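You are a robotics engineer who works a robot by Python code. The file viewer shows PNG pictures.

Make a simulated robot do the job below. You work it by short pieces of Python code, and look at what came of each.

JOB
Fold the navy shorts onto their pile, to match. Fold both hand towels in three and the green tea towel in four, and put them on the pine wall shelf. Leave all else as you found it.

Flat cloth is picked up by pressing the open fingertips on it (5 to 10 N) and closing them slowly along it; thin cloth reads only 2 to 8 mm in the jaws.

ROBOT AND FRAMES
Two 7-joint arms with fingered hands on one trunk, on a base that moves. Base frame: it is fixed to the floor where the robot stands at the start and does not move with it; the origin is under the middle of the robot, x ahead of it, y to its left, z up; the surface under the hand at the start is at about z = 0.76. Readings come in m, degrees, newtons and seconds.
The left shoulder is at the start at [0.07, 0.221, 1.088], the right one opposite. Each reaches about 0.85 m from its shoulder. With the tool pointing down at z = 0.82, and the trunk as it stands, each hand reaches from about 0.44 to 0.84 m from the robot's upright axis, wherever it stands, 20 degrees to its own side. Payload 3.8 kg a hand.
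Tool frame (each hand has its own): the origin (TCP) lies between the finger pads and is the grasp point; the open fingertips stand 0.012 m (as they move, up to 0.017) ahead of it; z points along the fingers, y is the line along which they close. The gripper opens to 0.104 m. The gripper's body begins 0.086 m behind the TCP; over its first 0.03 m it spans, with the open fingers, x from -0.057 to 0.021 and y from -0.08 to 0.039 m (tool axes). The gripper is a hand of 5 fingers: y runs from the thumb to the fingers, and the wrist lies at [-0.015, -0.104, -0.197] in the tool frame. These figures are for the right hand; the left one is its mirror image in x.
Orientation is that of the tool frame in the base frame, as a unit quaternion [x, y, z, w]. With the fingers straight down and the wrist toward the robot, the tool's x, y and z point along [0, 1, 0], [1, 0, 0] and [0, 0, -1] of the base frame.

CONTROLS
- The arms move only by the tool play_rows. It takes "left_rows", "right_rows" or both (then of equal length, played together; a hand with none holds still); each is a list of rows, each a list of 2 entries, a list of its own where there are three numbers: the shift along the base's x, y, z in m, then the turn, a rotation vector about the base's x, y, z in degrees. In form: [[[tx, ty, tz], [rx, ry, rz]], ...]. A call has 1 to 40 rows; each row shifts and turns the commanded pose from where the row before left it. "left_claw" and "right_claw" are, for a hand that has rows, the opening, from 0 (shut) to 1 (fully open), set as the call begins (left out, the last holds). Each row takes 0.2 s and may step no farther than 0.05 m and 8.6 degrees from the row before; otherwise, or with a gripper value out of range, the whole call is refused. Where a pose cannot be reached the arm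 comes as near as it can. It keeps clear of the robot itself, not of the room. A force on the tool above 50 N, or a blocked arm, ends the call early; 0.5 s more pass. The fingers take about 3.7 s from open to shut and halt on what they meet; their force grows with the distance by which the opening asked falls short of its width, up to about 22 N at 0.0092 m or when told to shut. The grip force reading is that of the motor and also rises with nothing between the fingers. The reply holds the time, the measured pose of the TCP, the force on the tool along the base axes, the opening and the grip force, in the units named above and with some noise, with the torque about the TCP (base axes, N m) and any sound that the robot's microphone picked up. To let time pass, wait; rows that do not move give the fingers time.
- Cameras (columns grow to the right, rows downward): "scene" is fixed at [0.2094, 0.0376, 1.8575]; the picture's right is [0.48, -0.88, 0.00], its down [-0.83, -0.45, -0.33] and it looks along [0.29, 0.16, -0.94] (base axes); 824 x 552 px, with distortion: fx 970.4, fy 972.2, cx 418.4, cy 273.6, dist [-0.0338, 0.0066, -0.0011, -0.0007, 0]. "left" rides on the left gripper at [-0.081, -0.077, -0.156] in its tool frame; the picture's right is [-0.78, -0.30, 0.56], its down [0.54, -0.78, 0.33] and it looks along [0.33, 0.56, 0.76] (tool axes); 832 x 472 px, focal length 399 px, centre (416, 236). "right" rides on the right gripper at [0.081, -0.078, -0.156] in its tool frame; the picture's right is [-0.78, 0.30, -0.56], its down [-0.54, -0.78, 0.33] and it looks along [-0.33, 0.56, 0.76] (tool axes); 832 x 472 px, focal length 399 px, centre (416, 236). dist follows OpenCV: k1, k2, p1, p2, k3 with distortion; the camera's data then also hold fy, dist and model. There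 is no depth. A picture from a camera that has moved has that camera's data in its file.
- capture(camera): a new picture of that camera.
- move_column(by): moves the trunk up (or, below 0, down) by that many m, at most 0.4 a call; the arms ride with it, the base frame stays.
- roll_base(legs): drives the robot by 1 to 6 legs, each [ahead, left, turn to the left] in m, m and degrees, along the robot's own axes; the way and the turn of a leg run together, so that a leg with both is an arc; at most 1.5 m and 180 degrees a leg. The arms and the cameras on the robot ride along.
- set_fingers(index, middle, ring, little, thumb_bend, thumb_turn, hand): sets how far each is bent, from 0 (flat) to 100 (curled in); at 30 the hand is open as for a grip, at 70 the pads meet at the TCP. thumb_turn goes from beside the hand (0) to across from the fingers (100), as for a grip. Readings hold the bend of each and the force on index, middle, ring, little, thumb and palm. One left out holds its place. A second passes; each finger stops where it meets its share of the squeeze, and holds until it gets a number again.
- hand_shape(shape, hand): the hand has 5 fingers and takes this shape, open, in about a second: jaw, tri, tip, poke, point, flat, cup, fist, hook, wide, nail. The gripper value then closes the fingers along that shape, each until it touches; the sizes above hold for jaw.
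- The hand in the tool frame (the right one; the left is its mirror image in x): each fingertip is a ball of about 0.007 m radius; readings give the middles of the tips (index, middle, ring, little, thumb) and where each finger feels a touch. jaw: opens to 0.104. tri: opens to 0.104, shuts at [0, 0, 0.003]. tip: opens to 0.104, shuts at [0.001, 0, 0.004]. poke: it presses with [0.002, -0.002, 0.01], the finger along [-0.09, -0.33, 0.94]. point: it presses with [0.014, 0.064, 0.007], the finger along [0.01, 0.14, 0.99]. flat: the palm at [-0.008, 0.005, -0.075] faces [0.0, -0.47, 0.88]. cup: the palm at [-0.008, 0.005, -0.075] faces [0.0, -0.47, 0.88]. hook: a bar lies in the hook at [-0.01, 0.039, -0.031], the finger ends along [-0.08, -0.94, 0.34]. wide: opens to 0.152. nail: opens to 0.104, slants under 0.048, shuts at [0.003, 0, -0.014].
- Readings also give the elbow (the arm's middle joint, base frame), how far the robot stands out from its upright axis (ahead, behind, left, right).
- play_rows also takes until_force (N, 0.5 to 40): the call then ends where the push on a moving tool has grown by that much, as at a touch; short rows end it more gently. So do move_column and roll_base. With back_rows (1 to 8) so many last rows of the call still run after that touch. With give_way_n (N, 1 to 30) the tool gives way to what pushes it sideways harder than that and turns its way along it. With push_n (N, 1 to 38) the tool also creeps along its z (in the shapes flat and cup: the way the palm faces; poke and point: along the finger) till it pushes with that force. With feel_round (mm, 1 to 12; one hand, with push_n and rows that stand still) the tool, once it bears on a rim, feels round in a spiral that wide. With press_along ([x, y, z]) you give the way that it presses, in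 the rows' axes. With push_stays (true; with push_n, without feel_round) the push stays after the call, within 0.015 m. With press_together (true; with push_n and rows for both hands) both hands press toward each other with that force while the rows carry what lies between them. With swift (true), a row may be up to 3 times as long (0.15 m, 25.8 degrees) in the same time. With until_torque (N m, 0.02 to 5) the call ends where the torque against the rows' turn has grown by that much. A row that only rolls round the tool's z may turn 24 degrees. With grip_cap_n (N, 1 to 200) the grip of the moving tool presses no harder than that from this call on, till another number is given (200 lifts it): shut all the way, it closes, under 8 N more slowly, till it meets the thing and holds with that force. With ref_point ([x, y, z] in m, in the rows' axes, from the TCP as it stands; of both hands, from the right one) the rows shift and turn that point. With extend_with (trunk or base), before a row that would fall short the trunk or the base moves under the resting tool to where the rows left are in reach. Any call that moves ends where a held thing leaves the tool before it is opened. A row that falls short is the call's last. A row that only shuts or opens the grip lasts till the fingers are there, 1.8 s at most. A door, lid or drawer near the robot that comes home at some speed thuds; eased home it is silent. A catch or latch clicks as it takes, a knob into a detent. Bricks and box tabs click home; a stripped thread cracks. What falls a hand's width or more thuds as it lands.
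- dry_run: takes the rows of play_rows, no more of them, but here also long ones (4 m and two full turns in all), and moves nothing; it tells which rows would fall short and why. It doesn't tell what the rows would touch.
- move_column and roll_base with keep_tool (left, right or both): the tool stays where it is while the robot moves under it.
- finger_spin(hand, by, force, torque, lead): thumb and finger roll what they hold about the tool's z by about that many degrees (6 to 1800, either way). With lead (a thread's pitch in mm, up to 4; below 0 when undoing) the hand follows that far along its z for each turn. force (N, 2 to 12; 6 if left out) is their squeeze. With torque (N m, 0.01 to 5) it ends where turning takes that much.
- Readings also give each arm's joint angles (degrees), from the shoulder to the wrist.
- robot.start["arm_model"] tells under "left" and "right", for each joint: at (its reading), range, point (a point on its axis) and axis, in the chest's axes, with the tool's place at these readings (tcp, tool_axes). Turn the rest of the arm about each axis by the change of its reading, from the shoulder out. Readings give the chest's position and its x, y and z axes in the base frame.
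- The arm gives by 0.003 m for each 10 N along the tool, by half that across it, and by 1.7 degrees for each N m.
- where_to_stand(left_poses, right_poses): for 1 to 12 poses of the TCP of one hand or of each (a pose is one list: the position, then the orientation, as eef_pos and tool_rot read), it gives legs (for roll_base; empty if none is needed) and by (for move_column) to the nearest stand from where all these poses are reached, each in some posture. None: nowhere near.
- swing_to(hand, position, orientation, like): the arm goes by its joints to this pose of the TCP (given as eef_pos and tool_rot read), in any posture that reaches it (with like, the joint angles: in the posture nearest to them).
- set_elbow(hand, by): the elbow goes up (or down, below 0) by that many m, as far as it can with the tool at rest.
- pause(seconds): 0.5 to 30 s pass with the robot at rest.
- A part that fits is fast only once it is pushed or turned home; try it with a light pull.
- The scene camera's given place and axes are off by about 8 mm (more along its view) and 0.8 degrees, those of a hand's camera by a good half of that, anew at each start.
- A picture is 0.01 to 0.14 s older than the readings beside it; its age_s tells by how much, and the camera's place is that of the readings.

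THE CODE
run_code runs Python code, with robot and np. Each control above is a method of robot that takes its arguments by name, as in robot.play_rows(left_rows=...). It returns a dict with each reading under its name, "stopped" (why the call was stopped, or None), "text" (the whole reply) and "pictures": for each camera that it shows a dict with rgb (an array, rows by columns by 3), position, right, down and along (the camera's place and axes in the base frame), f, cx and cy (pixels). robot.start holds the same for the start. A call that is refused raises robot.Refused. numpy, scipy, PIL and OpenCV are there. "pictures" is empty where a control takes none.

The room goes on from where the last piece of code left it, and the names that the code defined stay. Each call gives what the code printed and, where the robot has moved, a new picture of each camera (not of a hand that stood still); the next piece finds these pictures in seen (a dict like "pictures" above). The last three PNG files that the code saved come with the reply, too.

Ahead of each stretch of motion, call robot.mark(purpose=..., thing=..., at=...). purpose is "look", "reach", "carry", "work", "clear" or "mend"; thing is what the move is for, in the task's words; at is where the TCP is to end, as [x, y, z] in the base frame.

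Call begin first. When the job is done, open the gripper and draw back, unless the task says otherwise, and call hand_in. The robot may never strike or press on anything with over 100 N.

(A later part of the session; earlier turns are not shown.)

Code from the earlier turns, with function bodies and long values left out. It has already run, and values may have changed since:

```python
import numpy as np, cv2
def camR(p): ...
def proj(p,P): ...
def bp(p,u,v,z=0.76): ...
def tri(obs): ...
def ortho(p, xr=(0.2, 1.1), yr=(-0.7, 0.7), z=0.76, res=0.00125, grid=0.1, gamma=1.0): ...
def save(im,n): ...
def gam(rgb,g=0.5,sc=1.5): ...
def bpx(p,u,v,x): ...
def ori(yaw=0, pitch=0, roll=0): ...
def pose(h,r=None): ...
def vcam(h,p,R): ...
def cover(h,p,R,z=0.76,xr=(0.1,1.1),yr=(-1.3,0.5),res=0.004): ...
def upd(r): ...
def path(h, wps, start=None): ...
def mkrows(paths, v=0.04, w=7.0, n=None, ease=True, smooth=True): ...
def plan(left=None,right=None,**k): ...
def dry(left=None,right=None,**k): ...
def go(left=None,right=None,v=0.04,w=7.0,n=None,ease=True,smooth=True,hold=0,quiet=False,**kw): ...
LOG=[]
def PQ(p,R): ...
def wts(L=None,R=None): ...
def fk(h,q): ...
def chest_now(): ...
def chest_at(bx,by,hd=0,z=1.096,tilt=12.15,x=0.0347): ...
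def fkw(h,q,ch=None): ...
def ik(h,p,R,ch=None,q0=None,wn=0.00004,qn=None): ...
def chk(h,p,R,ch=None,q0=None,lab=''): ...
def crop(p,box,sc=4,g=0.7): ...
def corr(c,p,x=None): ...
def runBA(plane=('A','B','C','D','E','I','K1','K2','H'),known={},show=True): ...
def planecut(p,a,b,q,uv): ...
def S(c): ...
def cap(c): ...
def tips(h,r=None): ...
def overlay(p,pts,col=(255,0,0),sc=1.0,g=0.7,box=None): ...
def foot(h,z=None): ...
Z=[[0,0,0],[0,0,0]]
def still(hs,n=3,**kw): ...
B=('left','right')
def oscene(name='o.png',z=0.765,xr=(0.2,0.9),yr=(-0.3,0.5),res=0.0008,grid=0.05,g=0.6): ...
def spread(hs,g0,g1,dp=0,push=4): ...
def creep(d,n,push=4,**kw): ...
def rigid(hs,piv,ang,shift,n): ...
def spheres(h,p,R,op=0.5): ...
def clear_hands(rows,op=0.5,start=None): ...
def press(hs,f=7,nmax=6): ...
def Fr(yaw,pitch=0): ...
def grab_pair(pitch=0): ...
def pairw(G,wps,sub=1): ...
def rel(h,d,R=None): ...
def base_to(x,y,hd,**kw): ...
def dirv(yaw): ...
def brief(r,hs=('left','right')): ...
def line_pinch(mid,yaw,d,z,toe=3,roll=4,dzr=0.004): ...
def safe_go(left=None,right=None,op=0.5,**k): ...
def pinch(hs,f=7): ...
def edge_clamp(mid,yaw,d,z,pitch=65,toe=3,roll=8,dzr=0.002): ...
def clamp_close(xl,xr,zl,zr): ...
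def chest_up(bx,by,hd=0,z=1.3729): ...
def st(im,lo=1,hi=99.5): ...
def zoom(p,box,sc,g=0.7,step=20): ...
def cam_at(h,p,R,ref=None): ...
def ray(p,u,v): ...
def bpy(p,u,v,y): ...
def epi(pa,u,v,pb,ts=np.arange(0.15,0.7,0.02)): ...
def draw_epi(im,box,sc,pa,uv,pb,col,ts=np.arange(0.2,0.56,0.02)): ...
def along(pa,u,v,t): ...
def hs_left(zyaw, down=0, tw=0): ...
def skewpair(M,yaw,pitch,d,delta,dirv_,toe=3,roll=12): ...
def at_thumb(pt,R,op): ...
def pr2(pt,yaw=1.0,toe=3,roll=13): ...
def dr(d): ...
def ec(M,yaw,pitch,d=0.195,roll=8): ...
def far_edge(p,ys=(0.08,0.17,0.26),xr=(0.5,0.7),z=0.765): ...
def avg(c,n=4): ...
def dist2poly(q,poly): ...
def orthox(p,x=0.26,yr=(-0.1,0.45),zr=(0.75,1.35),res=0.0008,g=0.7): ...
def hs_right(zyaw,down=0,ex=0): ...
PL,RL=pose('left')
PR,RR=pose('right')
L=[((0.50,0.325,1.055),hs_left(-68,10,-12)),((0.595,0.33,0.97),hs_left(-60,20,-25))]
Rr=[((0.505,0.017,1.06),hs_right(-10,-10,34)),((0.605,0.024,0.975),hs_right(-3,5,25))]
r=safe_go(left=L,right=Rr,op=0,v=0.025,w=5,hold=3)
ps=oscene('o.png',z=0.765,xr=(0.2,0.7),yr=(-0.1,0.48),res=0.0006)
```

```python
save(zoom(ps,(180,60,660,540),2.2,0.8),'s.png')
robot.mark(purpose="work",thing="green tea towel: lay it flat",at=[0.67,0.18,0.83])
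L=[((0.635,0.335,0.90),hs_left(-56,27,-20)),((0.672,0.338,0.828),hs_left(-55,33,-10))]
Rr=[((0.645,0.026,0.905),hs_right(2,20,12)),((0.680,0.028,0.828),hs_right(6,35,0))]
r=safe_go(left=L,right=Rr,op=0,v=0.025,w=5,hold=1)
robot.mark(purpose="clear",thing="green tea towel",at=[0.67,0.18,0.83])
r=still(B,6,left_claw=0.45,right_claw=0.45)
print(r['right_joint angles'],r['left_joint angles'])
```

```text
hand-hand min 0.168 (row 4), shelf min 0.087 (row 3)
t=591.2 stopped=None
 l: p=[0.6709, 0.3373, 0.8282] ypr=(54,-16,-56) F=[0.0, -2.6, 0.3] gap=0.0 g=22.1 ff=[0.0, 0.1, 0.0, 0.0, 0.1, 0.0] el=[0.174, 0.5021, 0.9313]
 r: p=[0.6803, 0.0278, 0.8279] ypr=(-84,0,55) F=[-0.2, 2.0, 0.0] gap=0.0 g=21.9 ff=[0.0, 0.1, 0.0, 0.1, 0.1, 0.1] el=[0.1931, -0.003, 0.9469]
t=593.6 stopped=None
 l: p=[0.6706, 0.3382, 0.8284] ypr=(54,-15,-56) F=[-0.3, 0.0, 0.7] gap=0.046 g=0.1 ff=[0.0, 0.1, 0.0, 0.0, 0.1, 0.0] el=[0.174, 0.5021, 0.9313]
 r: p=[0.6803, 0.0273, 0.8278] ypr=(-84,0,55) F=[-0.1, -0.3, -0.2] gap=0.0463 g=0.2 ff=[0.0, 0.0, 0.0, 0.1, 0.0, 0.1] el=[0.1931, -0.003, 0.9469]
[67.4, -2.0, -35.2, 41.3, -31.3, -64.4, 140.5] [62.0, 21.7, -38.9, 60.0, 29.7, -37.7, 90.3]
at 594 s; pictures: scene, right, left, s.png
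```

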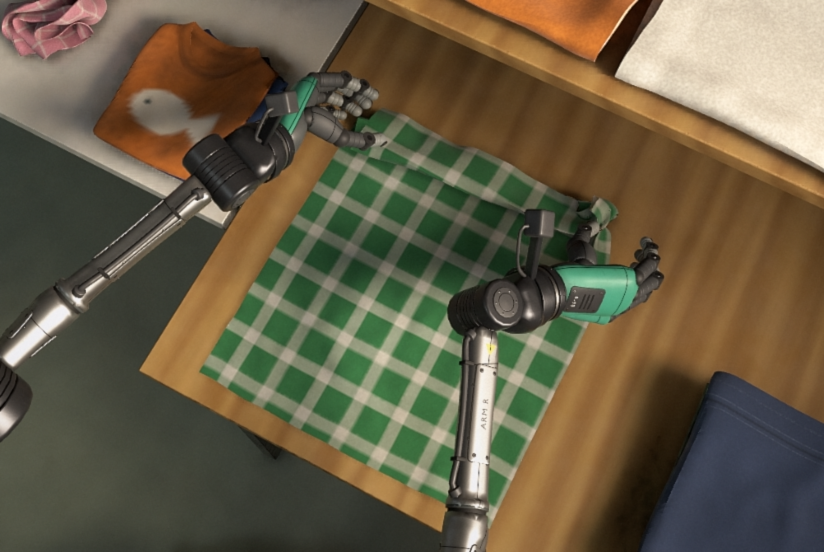

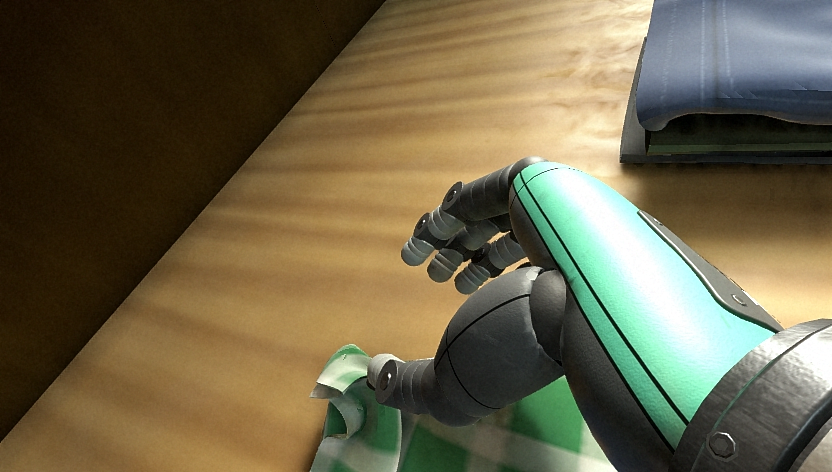

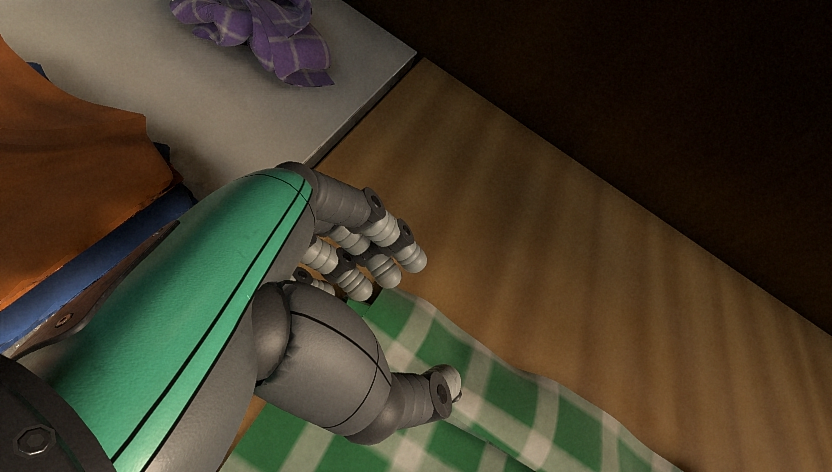

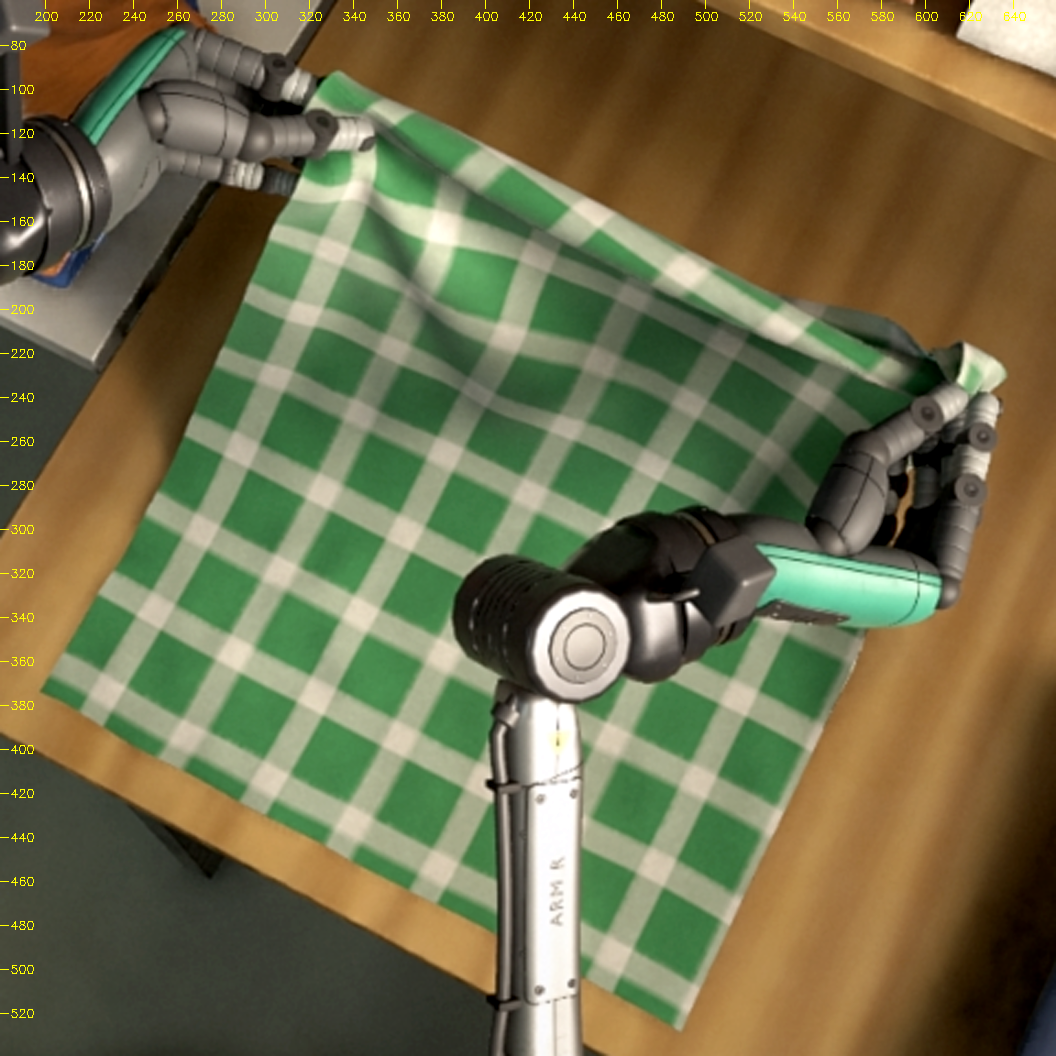

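```python
robot.mark(purpose="reach",thing="near corners of the green tea towel",at=[0.36,0.19,0.80])
L=[((0.64,0.345,0.875),hs_left(-50,35,5)),((0.475,0.335,0.84),ori(-3,25,-6))]
Rr=[((0.645,0.02,0.875),hs_right(6,38,-12)),((0.48,0.045,0.84),ori(3,25,6))]
r=safe_go(left=L,right=Rr,op=0.4,v=0.03,w=7,left_claw=0.0,right_claw=0.0)
r=base_to(-0.24,0.19,0)
ps=oscene('o.png',z=0.765,xr=(0.2,0.85),yr=(-0.1,0.48),res=0.0007)
```

```text
hand-hand min 0.106 (row 13), shelf min 0.114 (row 1)
t=596.9 stopped=None
 l: p=[0.4754, 0.3349, 0.8395] ypr=(-3,25,-6) F=[0.1, -0.3, 0.1] gap=0.0 g=2.8 ff=[0.0, 0.0, 0.0, 0.0, 0.0, 0.1] el=[0.09, 0.627, 0.9521]
 r: p=[0.4798, 0.0451, 0.8403] ypr=(3,25,6) F=[0.0, -0.4, -0.3] gap=0.0 g=3.3 ff=[0.0, 0.0, 0.1, 0.1, 0.0, 0.1] el=[0.077, -0.229, 0.929]
t=598.9 stopped=None
 l: p=[0.36, 0.3386, 0.8395] ypr=(-3,25,-6) F=[0.1, -0.6, 0.4] gap=0.0 g=2.9 ff=[0.0, 0.0, 0.0, 0.1, 0.0, 0.0] el=[-0.028, 0.628, 0.9521]
 r: p=[0.3662, 0.0488, 0.8397] ypr=(3,25,6) F=[-0.1, -0.5, -0.3] gap=0.0 g=2.7 ff=[0.0, 0.0, 0.0, 0.0, 0.1, 0.1] el=[-0.036, -0.2279, 0.9288]
base [-0.2462, 0.1903, -0.2] [0.64, 0.34, 0.51, 0.5]
at 599 s; pictures: scene, right, left, o.png
```

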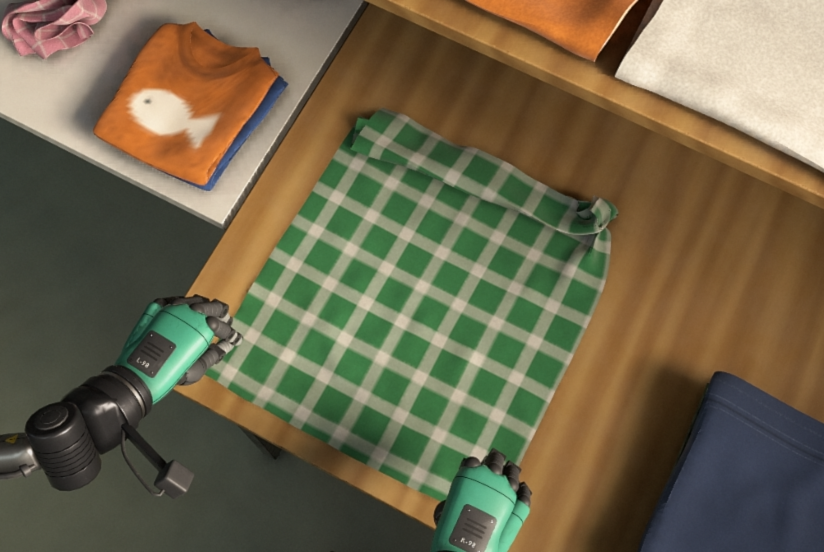

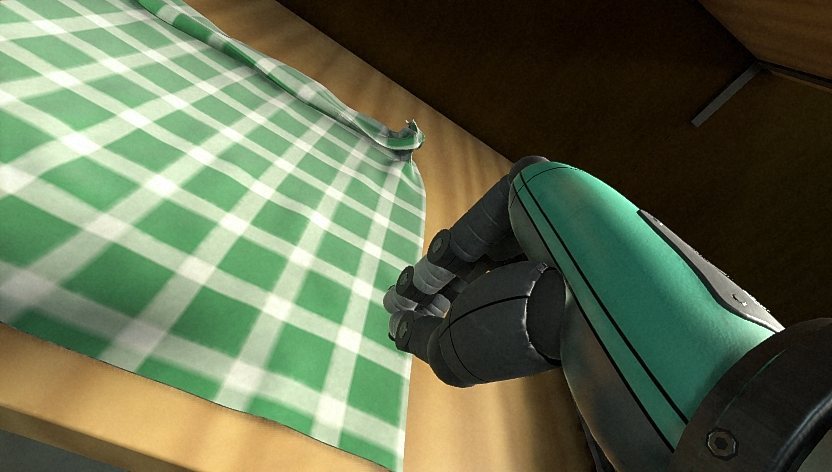

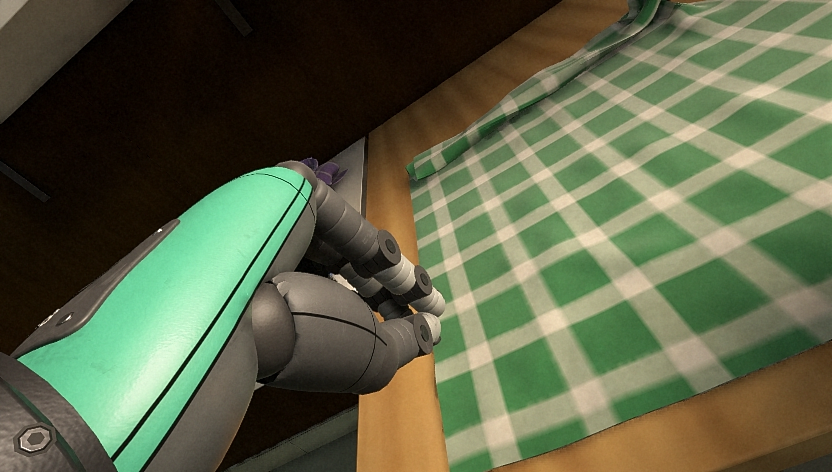

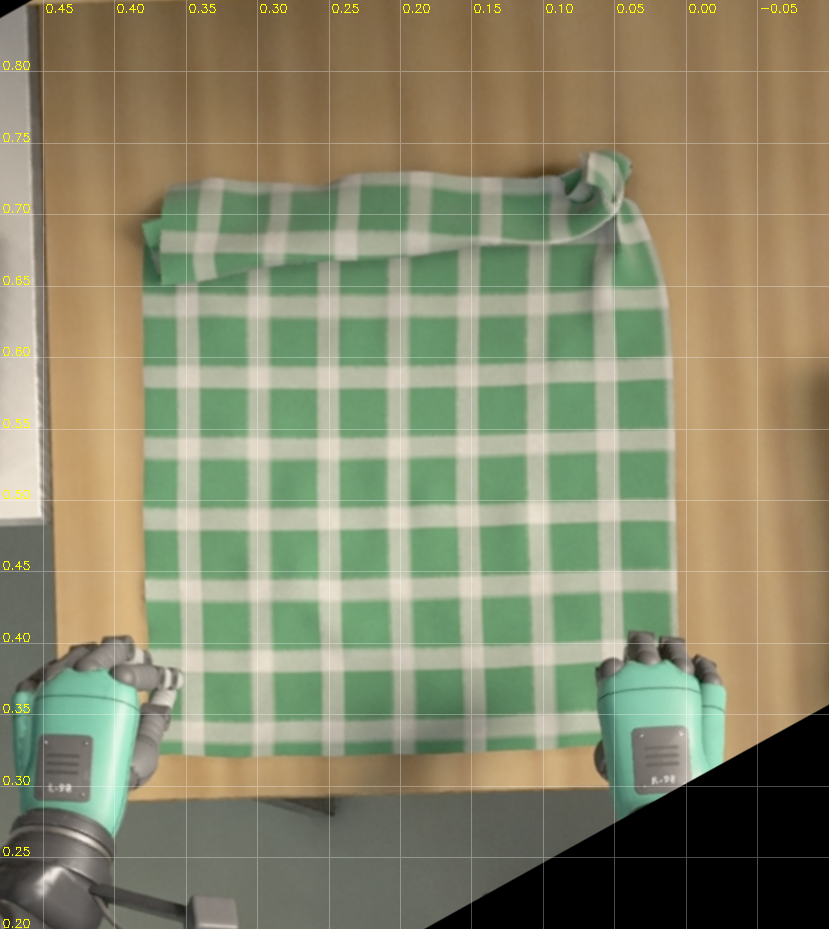

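```python
robot.mark(purpose="work",thing="green tea towel: slide its hem over the table edge",at=[0.315,0.19,0.776])
r=go(left=[((0.368,0.335,0.780),None)],right=[((0.377,0.045,0.781),None)],v=0.025)
r=upd(robot.play_rows(left_rows=[Z]*5,right_rows=[Z]*5,push_n=2.5,press_along=[0,0,-1])); brief(r)
```

```text
t=600.3 stopped=None
 l: p=[0.3676, 0.3358, 0.7804] ypr=(-3,25,-6) F=[0.2, 0.0, 0.6] gap=0.0 g=2.9 ff=[0.0, 0.1, 0.0, 0.0, 0.1, 0.0] el=[-0.033, 0.614, 0.928]
 r: p=[0.3759, 0.045, 0.7804] ypr=(3,25,6) F=[-0.1, -0.7, -0.3] gap=0.0 g=6.4 ff=[0.1, 0.0, 0.0, 0.1, 0.0, 0.1] el=[-0.0442, -0.2161, 0.909]
t=602.0 stopped=None
 l: p=[0.3673, 0.3356, 0.7764] ypr=(-3,25,-6) F=[0.4, -0.4, 0.5] gap=0.0 g=2.7 ff=[0.1, 0.0, 0.0, 0.0, 0.1, 0.0] el=[-0.033, 0.6129, 0.9259]
 r: p=[0.3765, 0.0451, 0.7771] ypr=(3,25,6) F=[-0.8, 0.0, 2.9] gap=0.0 g=22.0 ff=[0.1, 0.0, 0.1, 0.0, 0.0, 0.0] el=[-0.045, -0.2149, 0.9081]
at 602 s; pictures: scene, right, left
```

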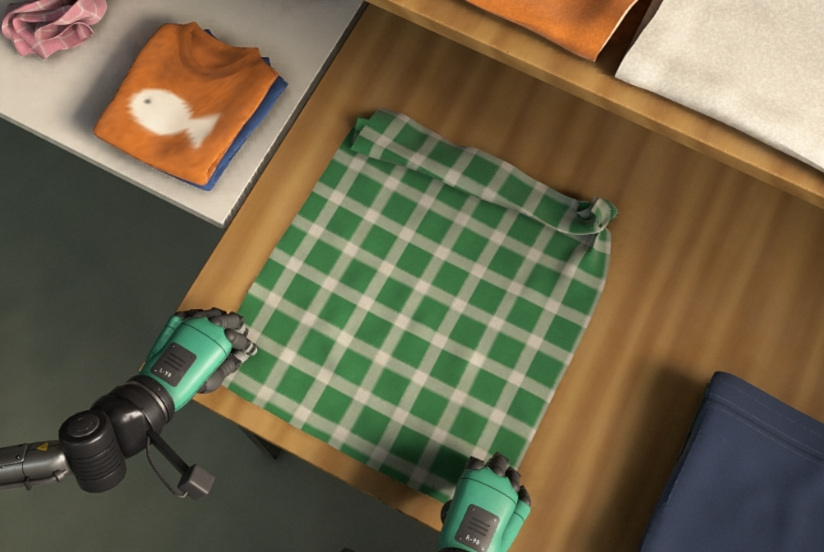

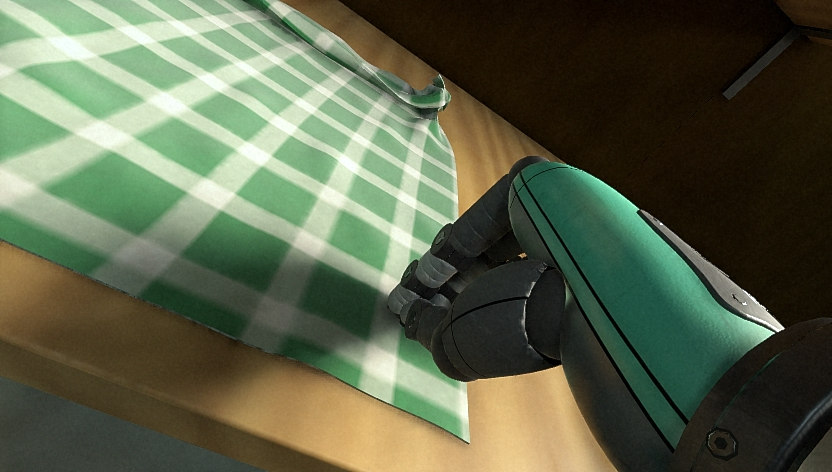

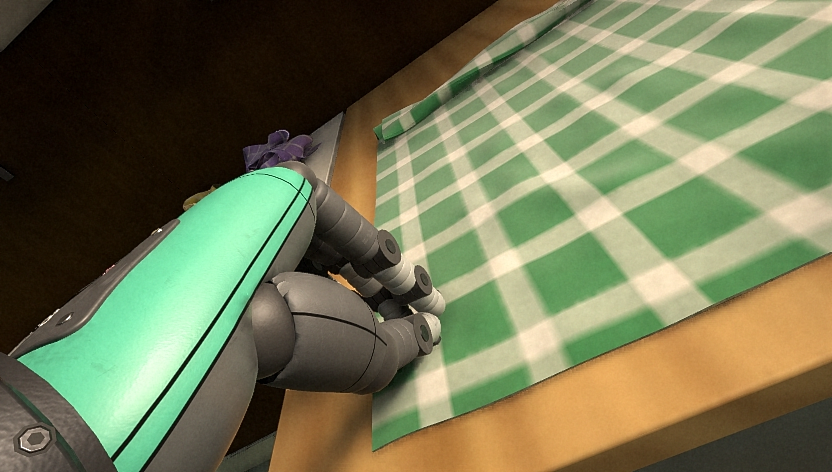

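```python
for i in range(3):
    r=upd(robot.play_rows(left_rows=[Z]*3,push_n=2.5,press_along=[0,0,-1])); brief(r,['left'])
    if r['left_wrist_force'][2]>2: break
w=np.r_[0.5,np.ones(7),0.5]; w/=w.sum()
r=upd(robot.play_rows(left_rows=[[[-0.057*a,0.001*a,0],[0,0,0]] for a in w],right_rows=[[[-0.057*a,-0.001*a,0],[0,0,0]] for a in w],push_n=2.5,press_along=[0,0,-1])); brief(r)
ps=oscene('o.png',z=0.765,xr=(0.2,0.85),yr=(-0.1,0.48),res=0.0007)
```

```text
t=603.1 stopped=None
 l: p=[0.3673, 0.3357, 0.7738] ypr=(-3,25,-6) F=[0.4, -0.5, 0.3] gap=0.0 g=21.8 ff=[0.0, 0.1, 0.0, 0.0, 0.0, 0.0] el=[-0.034, 0.6128, 0.925]
t=604.4 stopped=None
 l: p=[0.3672, 0.3359, 0.7722] ypr=(-3,25,-6) F=[0.3, -0.5, 1.5] gap=0.0 g=21.9 ff=[0.0, 0.1, 0.1, 0.1, 0.0, 0.0] el=[-0.0338, 0.6122, 0.9241]
t=605.4 stopped=None
 l: p=[0.3674, 0.3355, 0.7721] ypr=(-3,25,-6) F=[-0.2, 0.2, 3.0] gap=0.0 g=21.7 ff=[0.0, 0.1, 0.0, 0.0, 0.0, 0.1] el=[-0.0338, 0.6122, 0.9241]
t=607.9 stopped=None
 l: p=[0.3104, 0.3361, 0.7727] ypr=(-3,25,-6) F=[1.2, -1.0, 3.3] gap=0.0 g=21.7 ff=[0.0, 0.0, 0.1, 0.0, 0.1, 0.1] el=[-0.066, 0.633, 0.9279]
 r: p=[0.3197, 0.0441, 0.7774] ypr=(3,25,6) F=[0.5, -0.2, 2.8] gap=0.0 g=22.7 ff=[0.0, 0.0, 0.1, 0.0, 0.0, 0.0] el=[-0.0798, -0.2371, 0.91]
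at 608 s; pictures: scene, right, left, o.png
```

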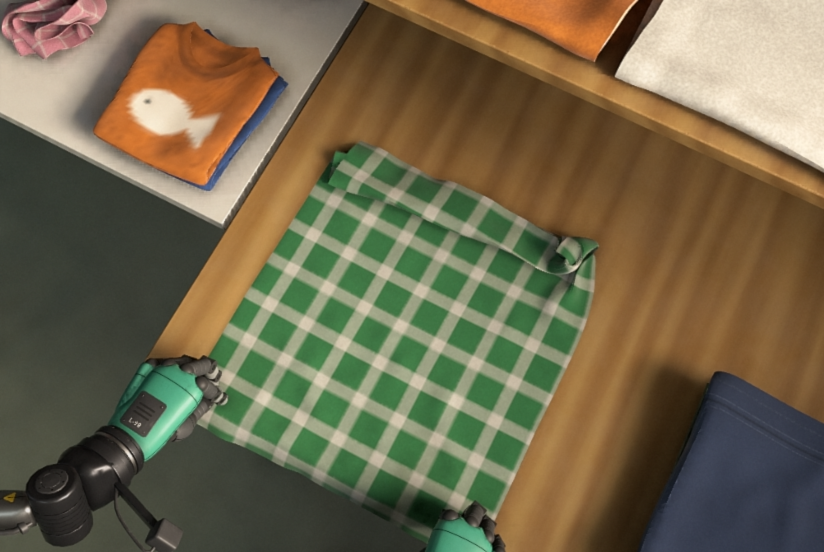

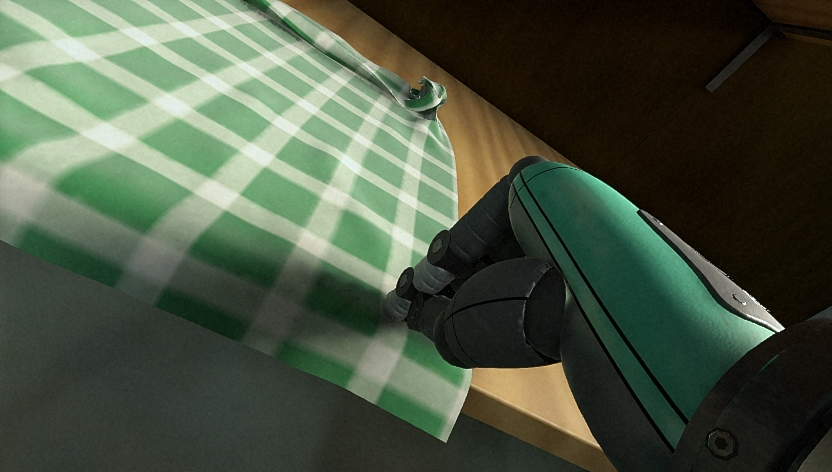

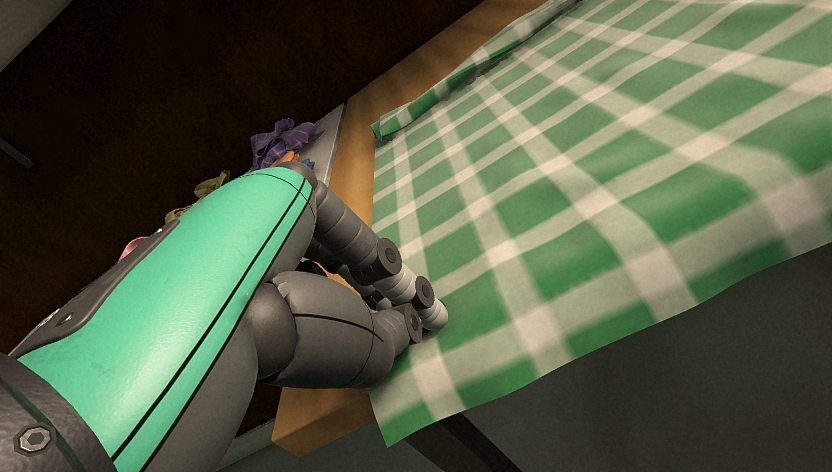

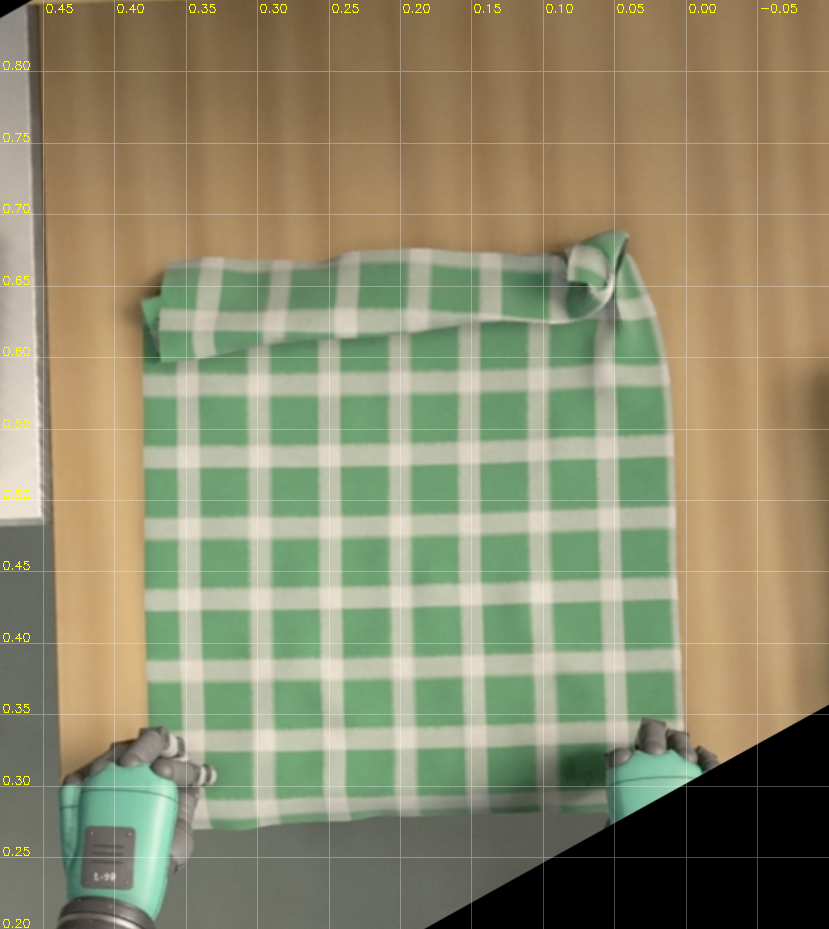

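```python
pl=avg('left');pr_=avg('right')
print('L side hem',[bp(pl,*uv,0.7626).round(4) for uv in ((370,392),(373,215))],'table edge',[bp(pl,*uv,0.7616).round(4) for uv in ((272,437),(340,408))])
print('R side hem',[bp(pr_,*uv,0.7626).round(4) for uv in ((472,372),(457,200))],'table edge',[bp(pr_,*uv,0.7616).round(4) for uv in ((472,383),(600,443))])
for y in (0.364,0.367,0.370): print('L corner',bpy(pl,388,447,y).round(4))
for y in (0.0,0.003,0.006): print('R corner',bpy(pr_,446,442,y).round(4))
save(zoom(pl,(250,330,500,472),5,0.6),'l.png');save(zoom(pr_,(360,330,610,472),5,0.6),'r.png')
```

```text
L side hem [array([0.2908, 0.3706, 0.7626]), array([0.4618, 0.3749, 0.7626])] table edge [array([0.2931, 0.434 , 0.7616]), array([0.2909, 0.3893, 0.7616])]
R side hem [array([3.106e-01, 2.000e-04, 7.626e-01]), array([0.485 , 0.009 , 0.7626])] table edge [array([ 3.050e-01, -3.000e-04,  7.616e-01]), array([ 0.3086, -0.0886,  0.7616])]
L corner [0.2644 0.364  0.7576]
L corner [0.2674 0.367  0.7533]
L corner [0.2703 0.37   0.7491]
R corner [0.2841 0.     0.7409]
R corner [0.2811 0.003  0.7452]
R corner [0.2781 0.006  0.7495]
at 613 s; pictures: l.png, r.png
```

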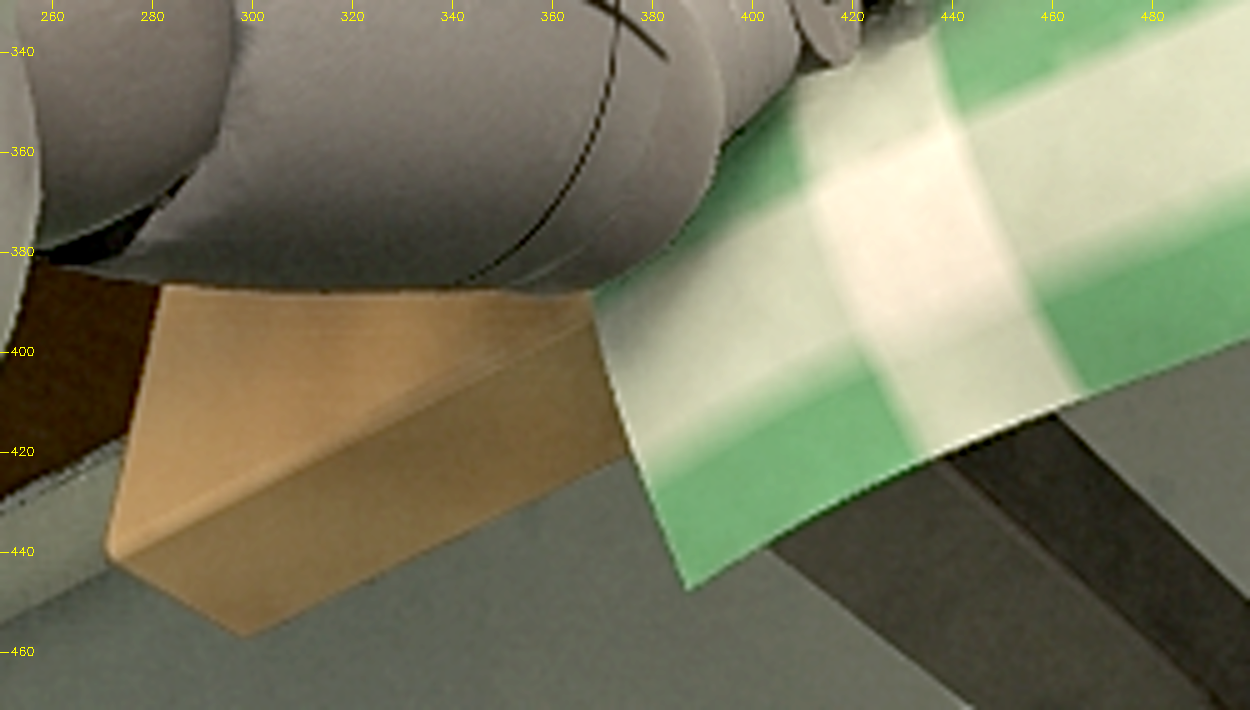

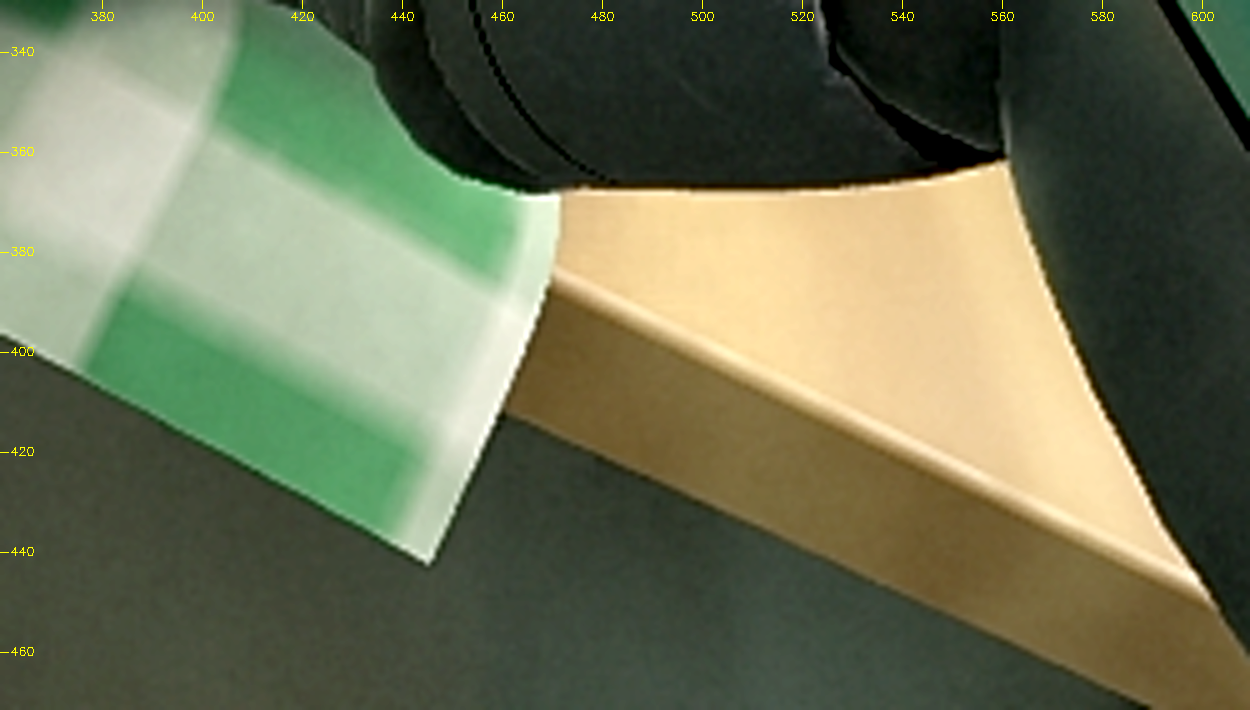

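```python
robot.mark(purpose="reach",thing="near corners of the green tea towel",at=[0.283,0.185,0.755])
(PL,RL),(PR,RR)=ec(np.array([0.2835,0.185,0.755]),1.9,82,d=0.32,roll=3)
print(PL,PR)
pl0,pr0=pose('left')[0],pose('right')[0]
r=go(left=[(pl0+[-0.004,0,0.022],None)],right=[(pr0+[-0.004,0,0.022],None)],n=2,ease=False,quiet=True)
Lw=[((0.262,0.342,0.805),ori(-3,48,-5)),((0.236,0.344,0.775),ori(-2,72,-3)),((0.243,0.345,0.757),RL),((0.283,0.345,0.752),RL)]
Rw=[((0.272,0.032,0.809),ori(4,48,5)),((0.246,0.026,0.779),ori(5,72,3)),((0.254,0.025,0.760),RR),((0.294,0.025,0.755),RR)]
r=safe_go(left=Lw,right=Rw,op=0.65,v=0.016,w=6,left_claw=0.65,right_claw=0.65,hold=1)
pl=avg('left');pr_=avg('right')
save(zoom(pl,(300,180,620,472),3.5,0.6),'l.png');save(zoom(pr_,(212,180,532,472),3.5,0.6),'r.png')
```

```text
[0.27819517 0.34491203 0.755     ] [0.28880483 0.02508797 0.756     ]
hand-hand min 0.111 (row 0), shelf min 0.385 (row 0)
t=617.2 stopped=None
 l: p=[0.2839, 0.345, 0.7523] ypr=(-2,82,3) F=[-0.2, -0.5, 0.2] gap=0.0653 g=0.0 ff=[0.0, 0.1, 0.0, 0.0, 0.0, 0.1] el=[-0.1081, 0.5778, 0.8559]
 r: p=[0.294, 0.0251, 0.7542] ypr=(5,82,-3) F=[-0.4, -0.7, -0.1] gap=0.0676 g=0.0 ff=[0.0, 0.0, 0.0, 0.0, 0.0, 0.1] el=[-0.134, -0.1881, 0.8499]
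at 617 s; pictures: scene, right, left, l.png, r.png
```

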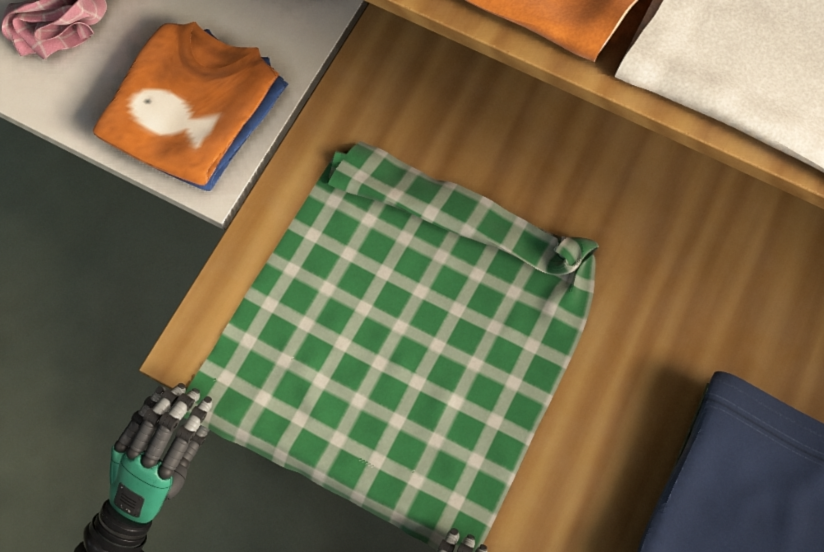

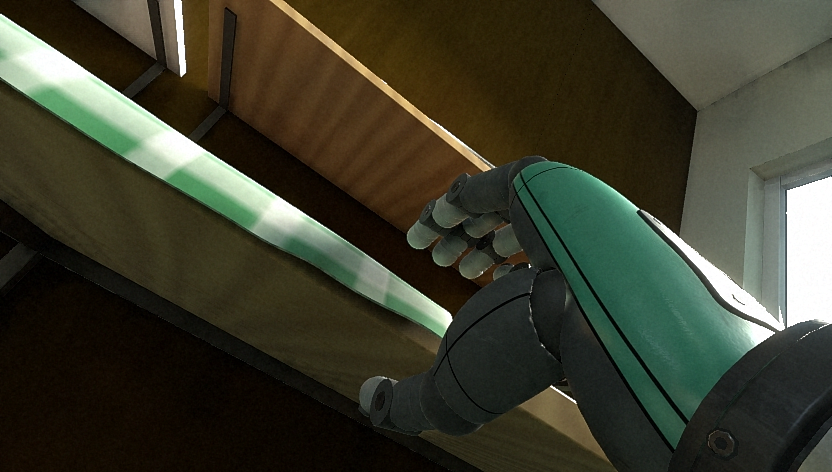

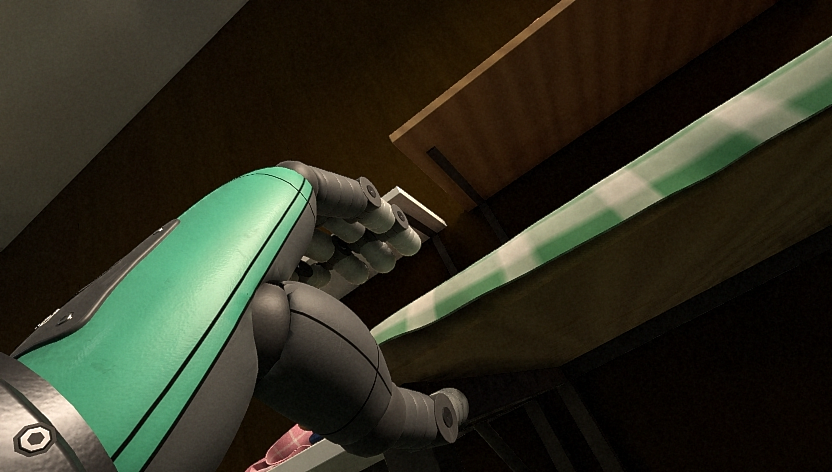

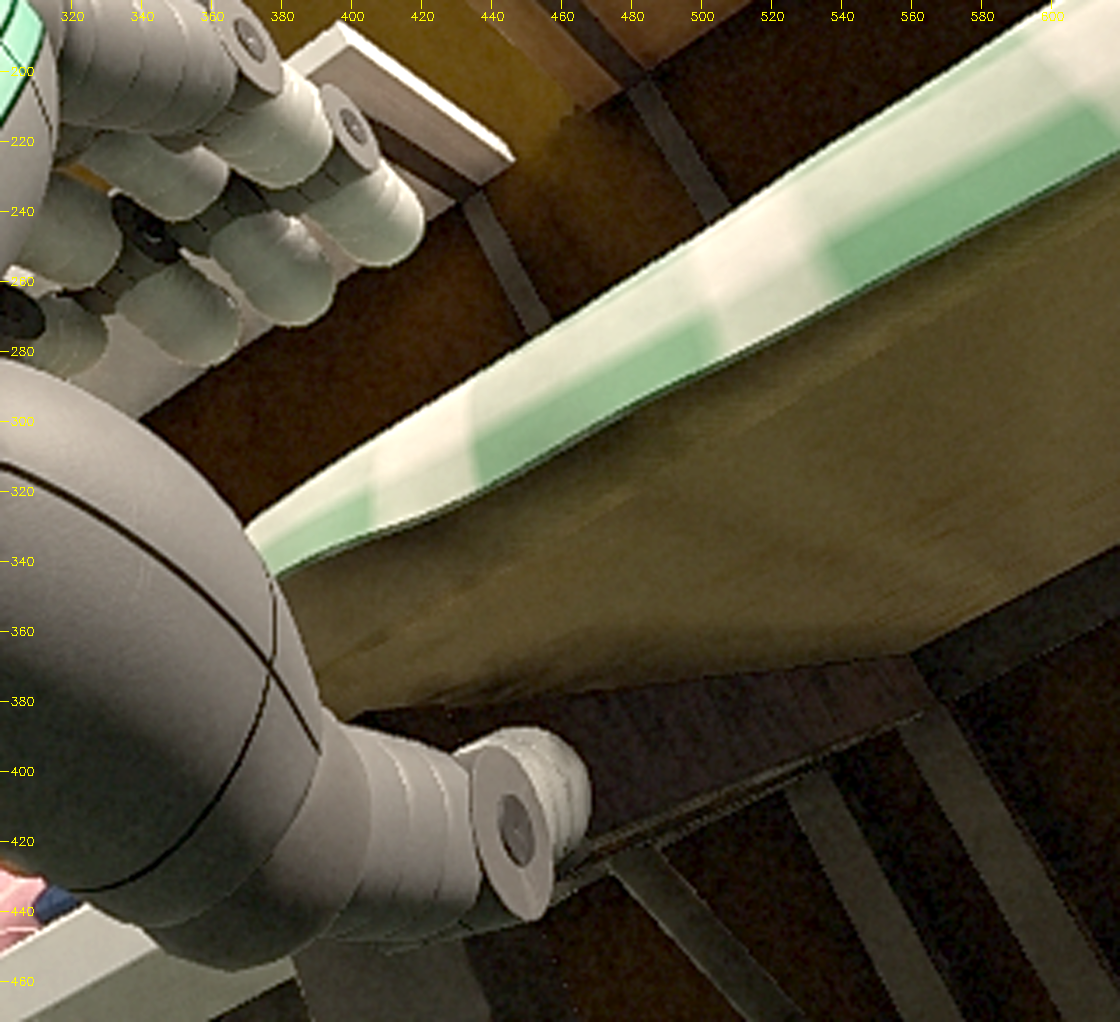

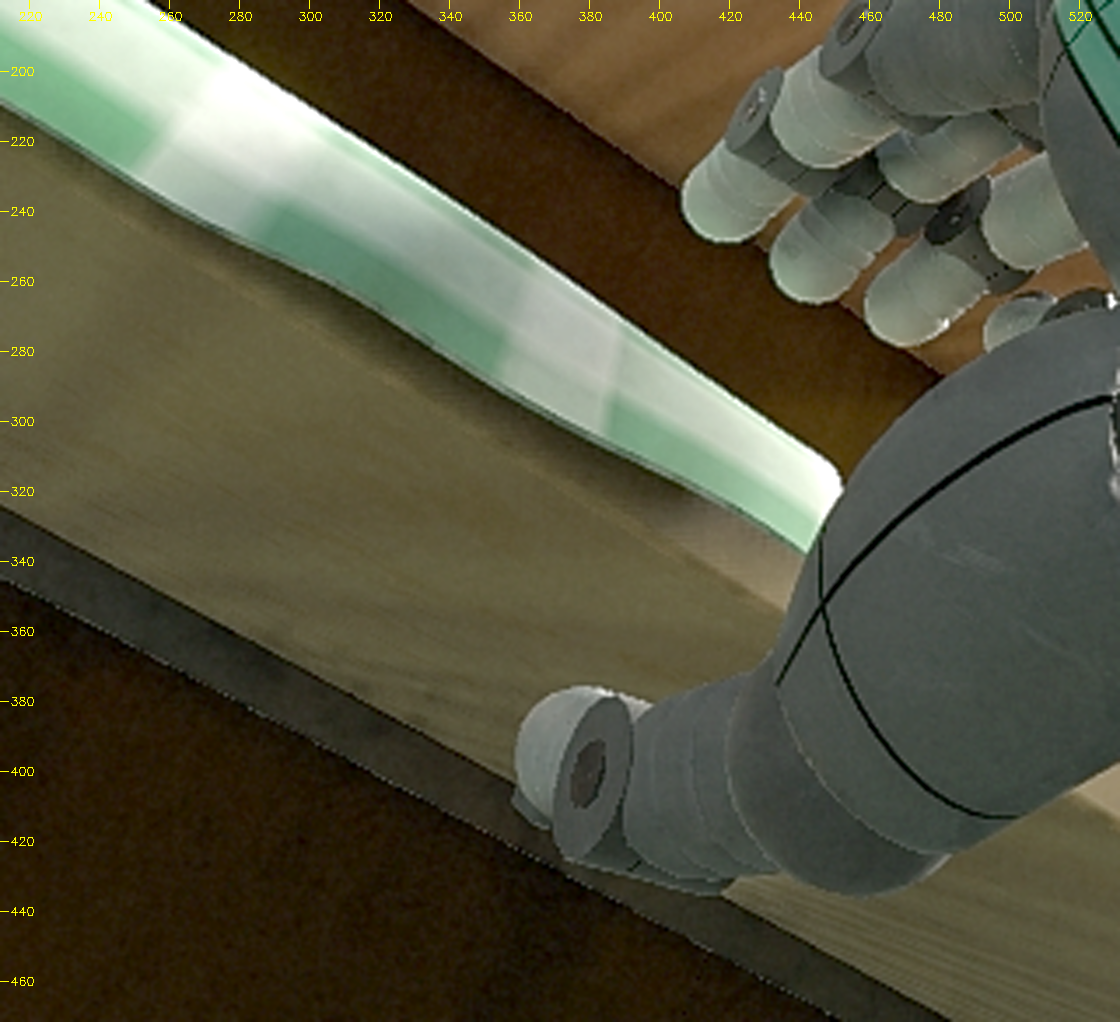

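```python
def prev(c,cur):
    for k,p in LOG[::-1]:
        if k==c and np.linalg.norm(np.array(p['position'])-cur['position'])>0.02: return p
a=prev('left',pl);b=prev('right',pr_)
print(tri([(a,435,421),(pl,405,332)]),tri([(a,467,409),(pl,436,319)]))
print(tri([(b,375,404),(pr_,385,305)]),tri([(b,446,442),(pr_,447,340)]))
print('table lower edge L',bp(pl,400,366,0.7416).round(4),bp(pl,560,270,0.7416).round(4),'R',bp(pr_,430,350,0.7416).round(4),bp(pr_,300,270,0.7416).round(4))
print(tips('left').round(4),tips('right').round(4))
```

```text
(array([0.27458011, 0.34784674, 0.74593814]), [array([-1.8,  1.7]), array([ 2.2, -0.7])]) (array([0.27544802, 0.33230129, 0.74375787]), [array([-1.1,  0.9]), array([ 1.3, -0.5])])
(array([0.28565142, 0.04063098, 0.74243511]), [array([-0.7, -0.5]), array([0.9, 0.3])]) (array([0.28297145, 0.00526901, 0.74398515]), [array([-5.4, -4.6]), array([6.8, 1.2])])
table lower edge L [0.3047 0.375  0.7416] [0.3071 0.2792 0.7416] R [0.3092 0.0022 0.7416] [0.3066 0.0784 0.7416]
[[0.293  0.3366 0.7913]
 [0.2935 0.3536 0.7919]
 [0.2902 0.3714 0.7943]
 [0.2773 0.3857 0.7986]
 [0.2798 0.3466 0.7104]] [[ 3.030e-01  3.510e-02  7.936e-01]
 [ 3.046e-01  1.690e-02  7.950e-01]
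 [ 3.021e-01 -5.000e-04  7.962e-01]
 [ 2.915e-01 -1.560e-02  7.968e-01]
 [ 2.912e-01  2.330e-02  7.124e-01]]
at 617 s; pictures: none, as the robot has not moved
```

```python
robot.mark(purpose="reach",thing="near corners of the green tea towel",at=[0.284,0.185,0.767])
r=clamp_close(0.2795,0.2895,0.765,0.768)
pl=avg('left');pr_=avg('right')
save(zoom(pl,(300,180,620,472),3.5,0.6),'l.png');save(zoom(pr_,(212,180,532,472),3.5,0.6),'r.png')
```

```text
t=620.3 stopped=None
 l: p=[0.2788, 0.3451, 0.7647] ypr=(-2,82,3) F=[-0.2, -0.2, 0.6] gap=0.0 g=7.4 ff=[0.1, 0.0, 0.1, 0.0, 0.0, 0.0] el=[-0.112, 0.5849, 0.86]
 r: p=[0.2896, 0.0246, 0.7684] ypr=(5,82,-3) F=[-0.6, -0.5, 0.7] gap=0.0 g=0.7 ff=[0.0, 0.1, 0.1, 0.1, 0.0, 0.0] el=[-0.1389, -0.1959, 0.854]
at 621 s; pictures: scene, right, left, l.png, r.png
```

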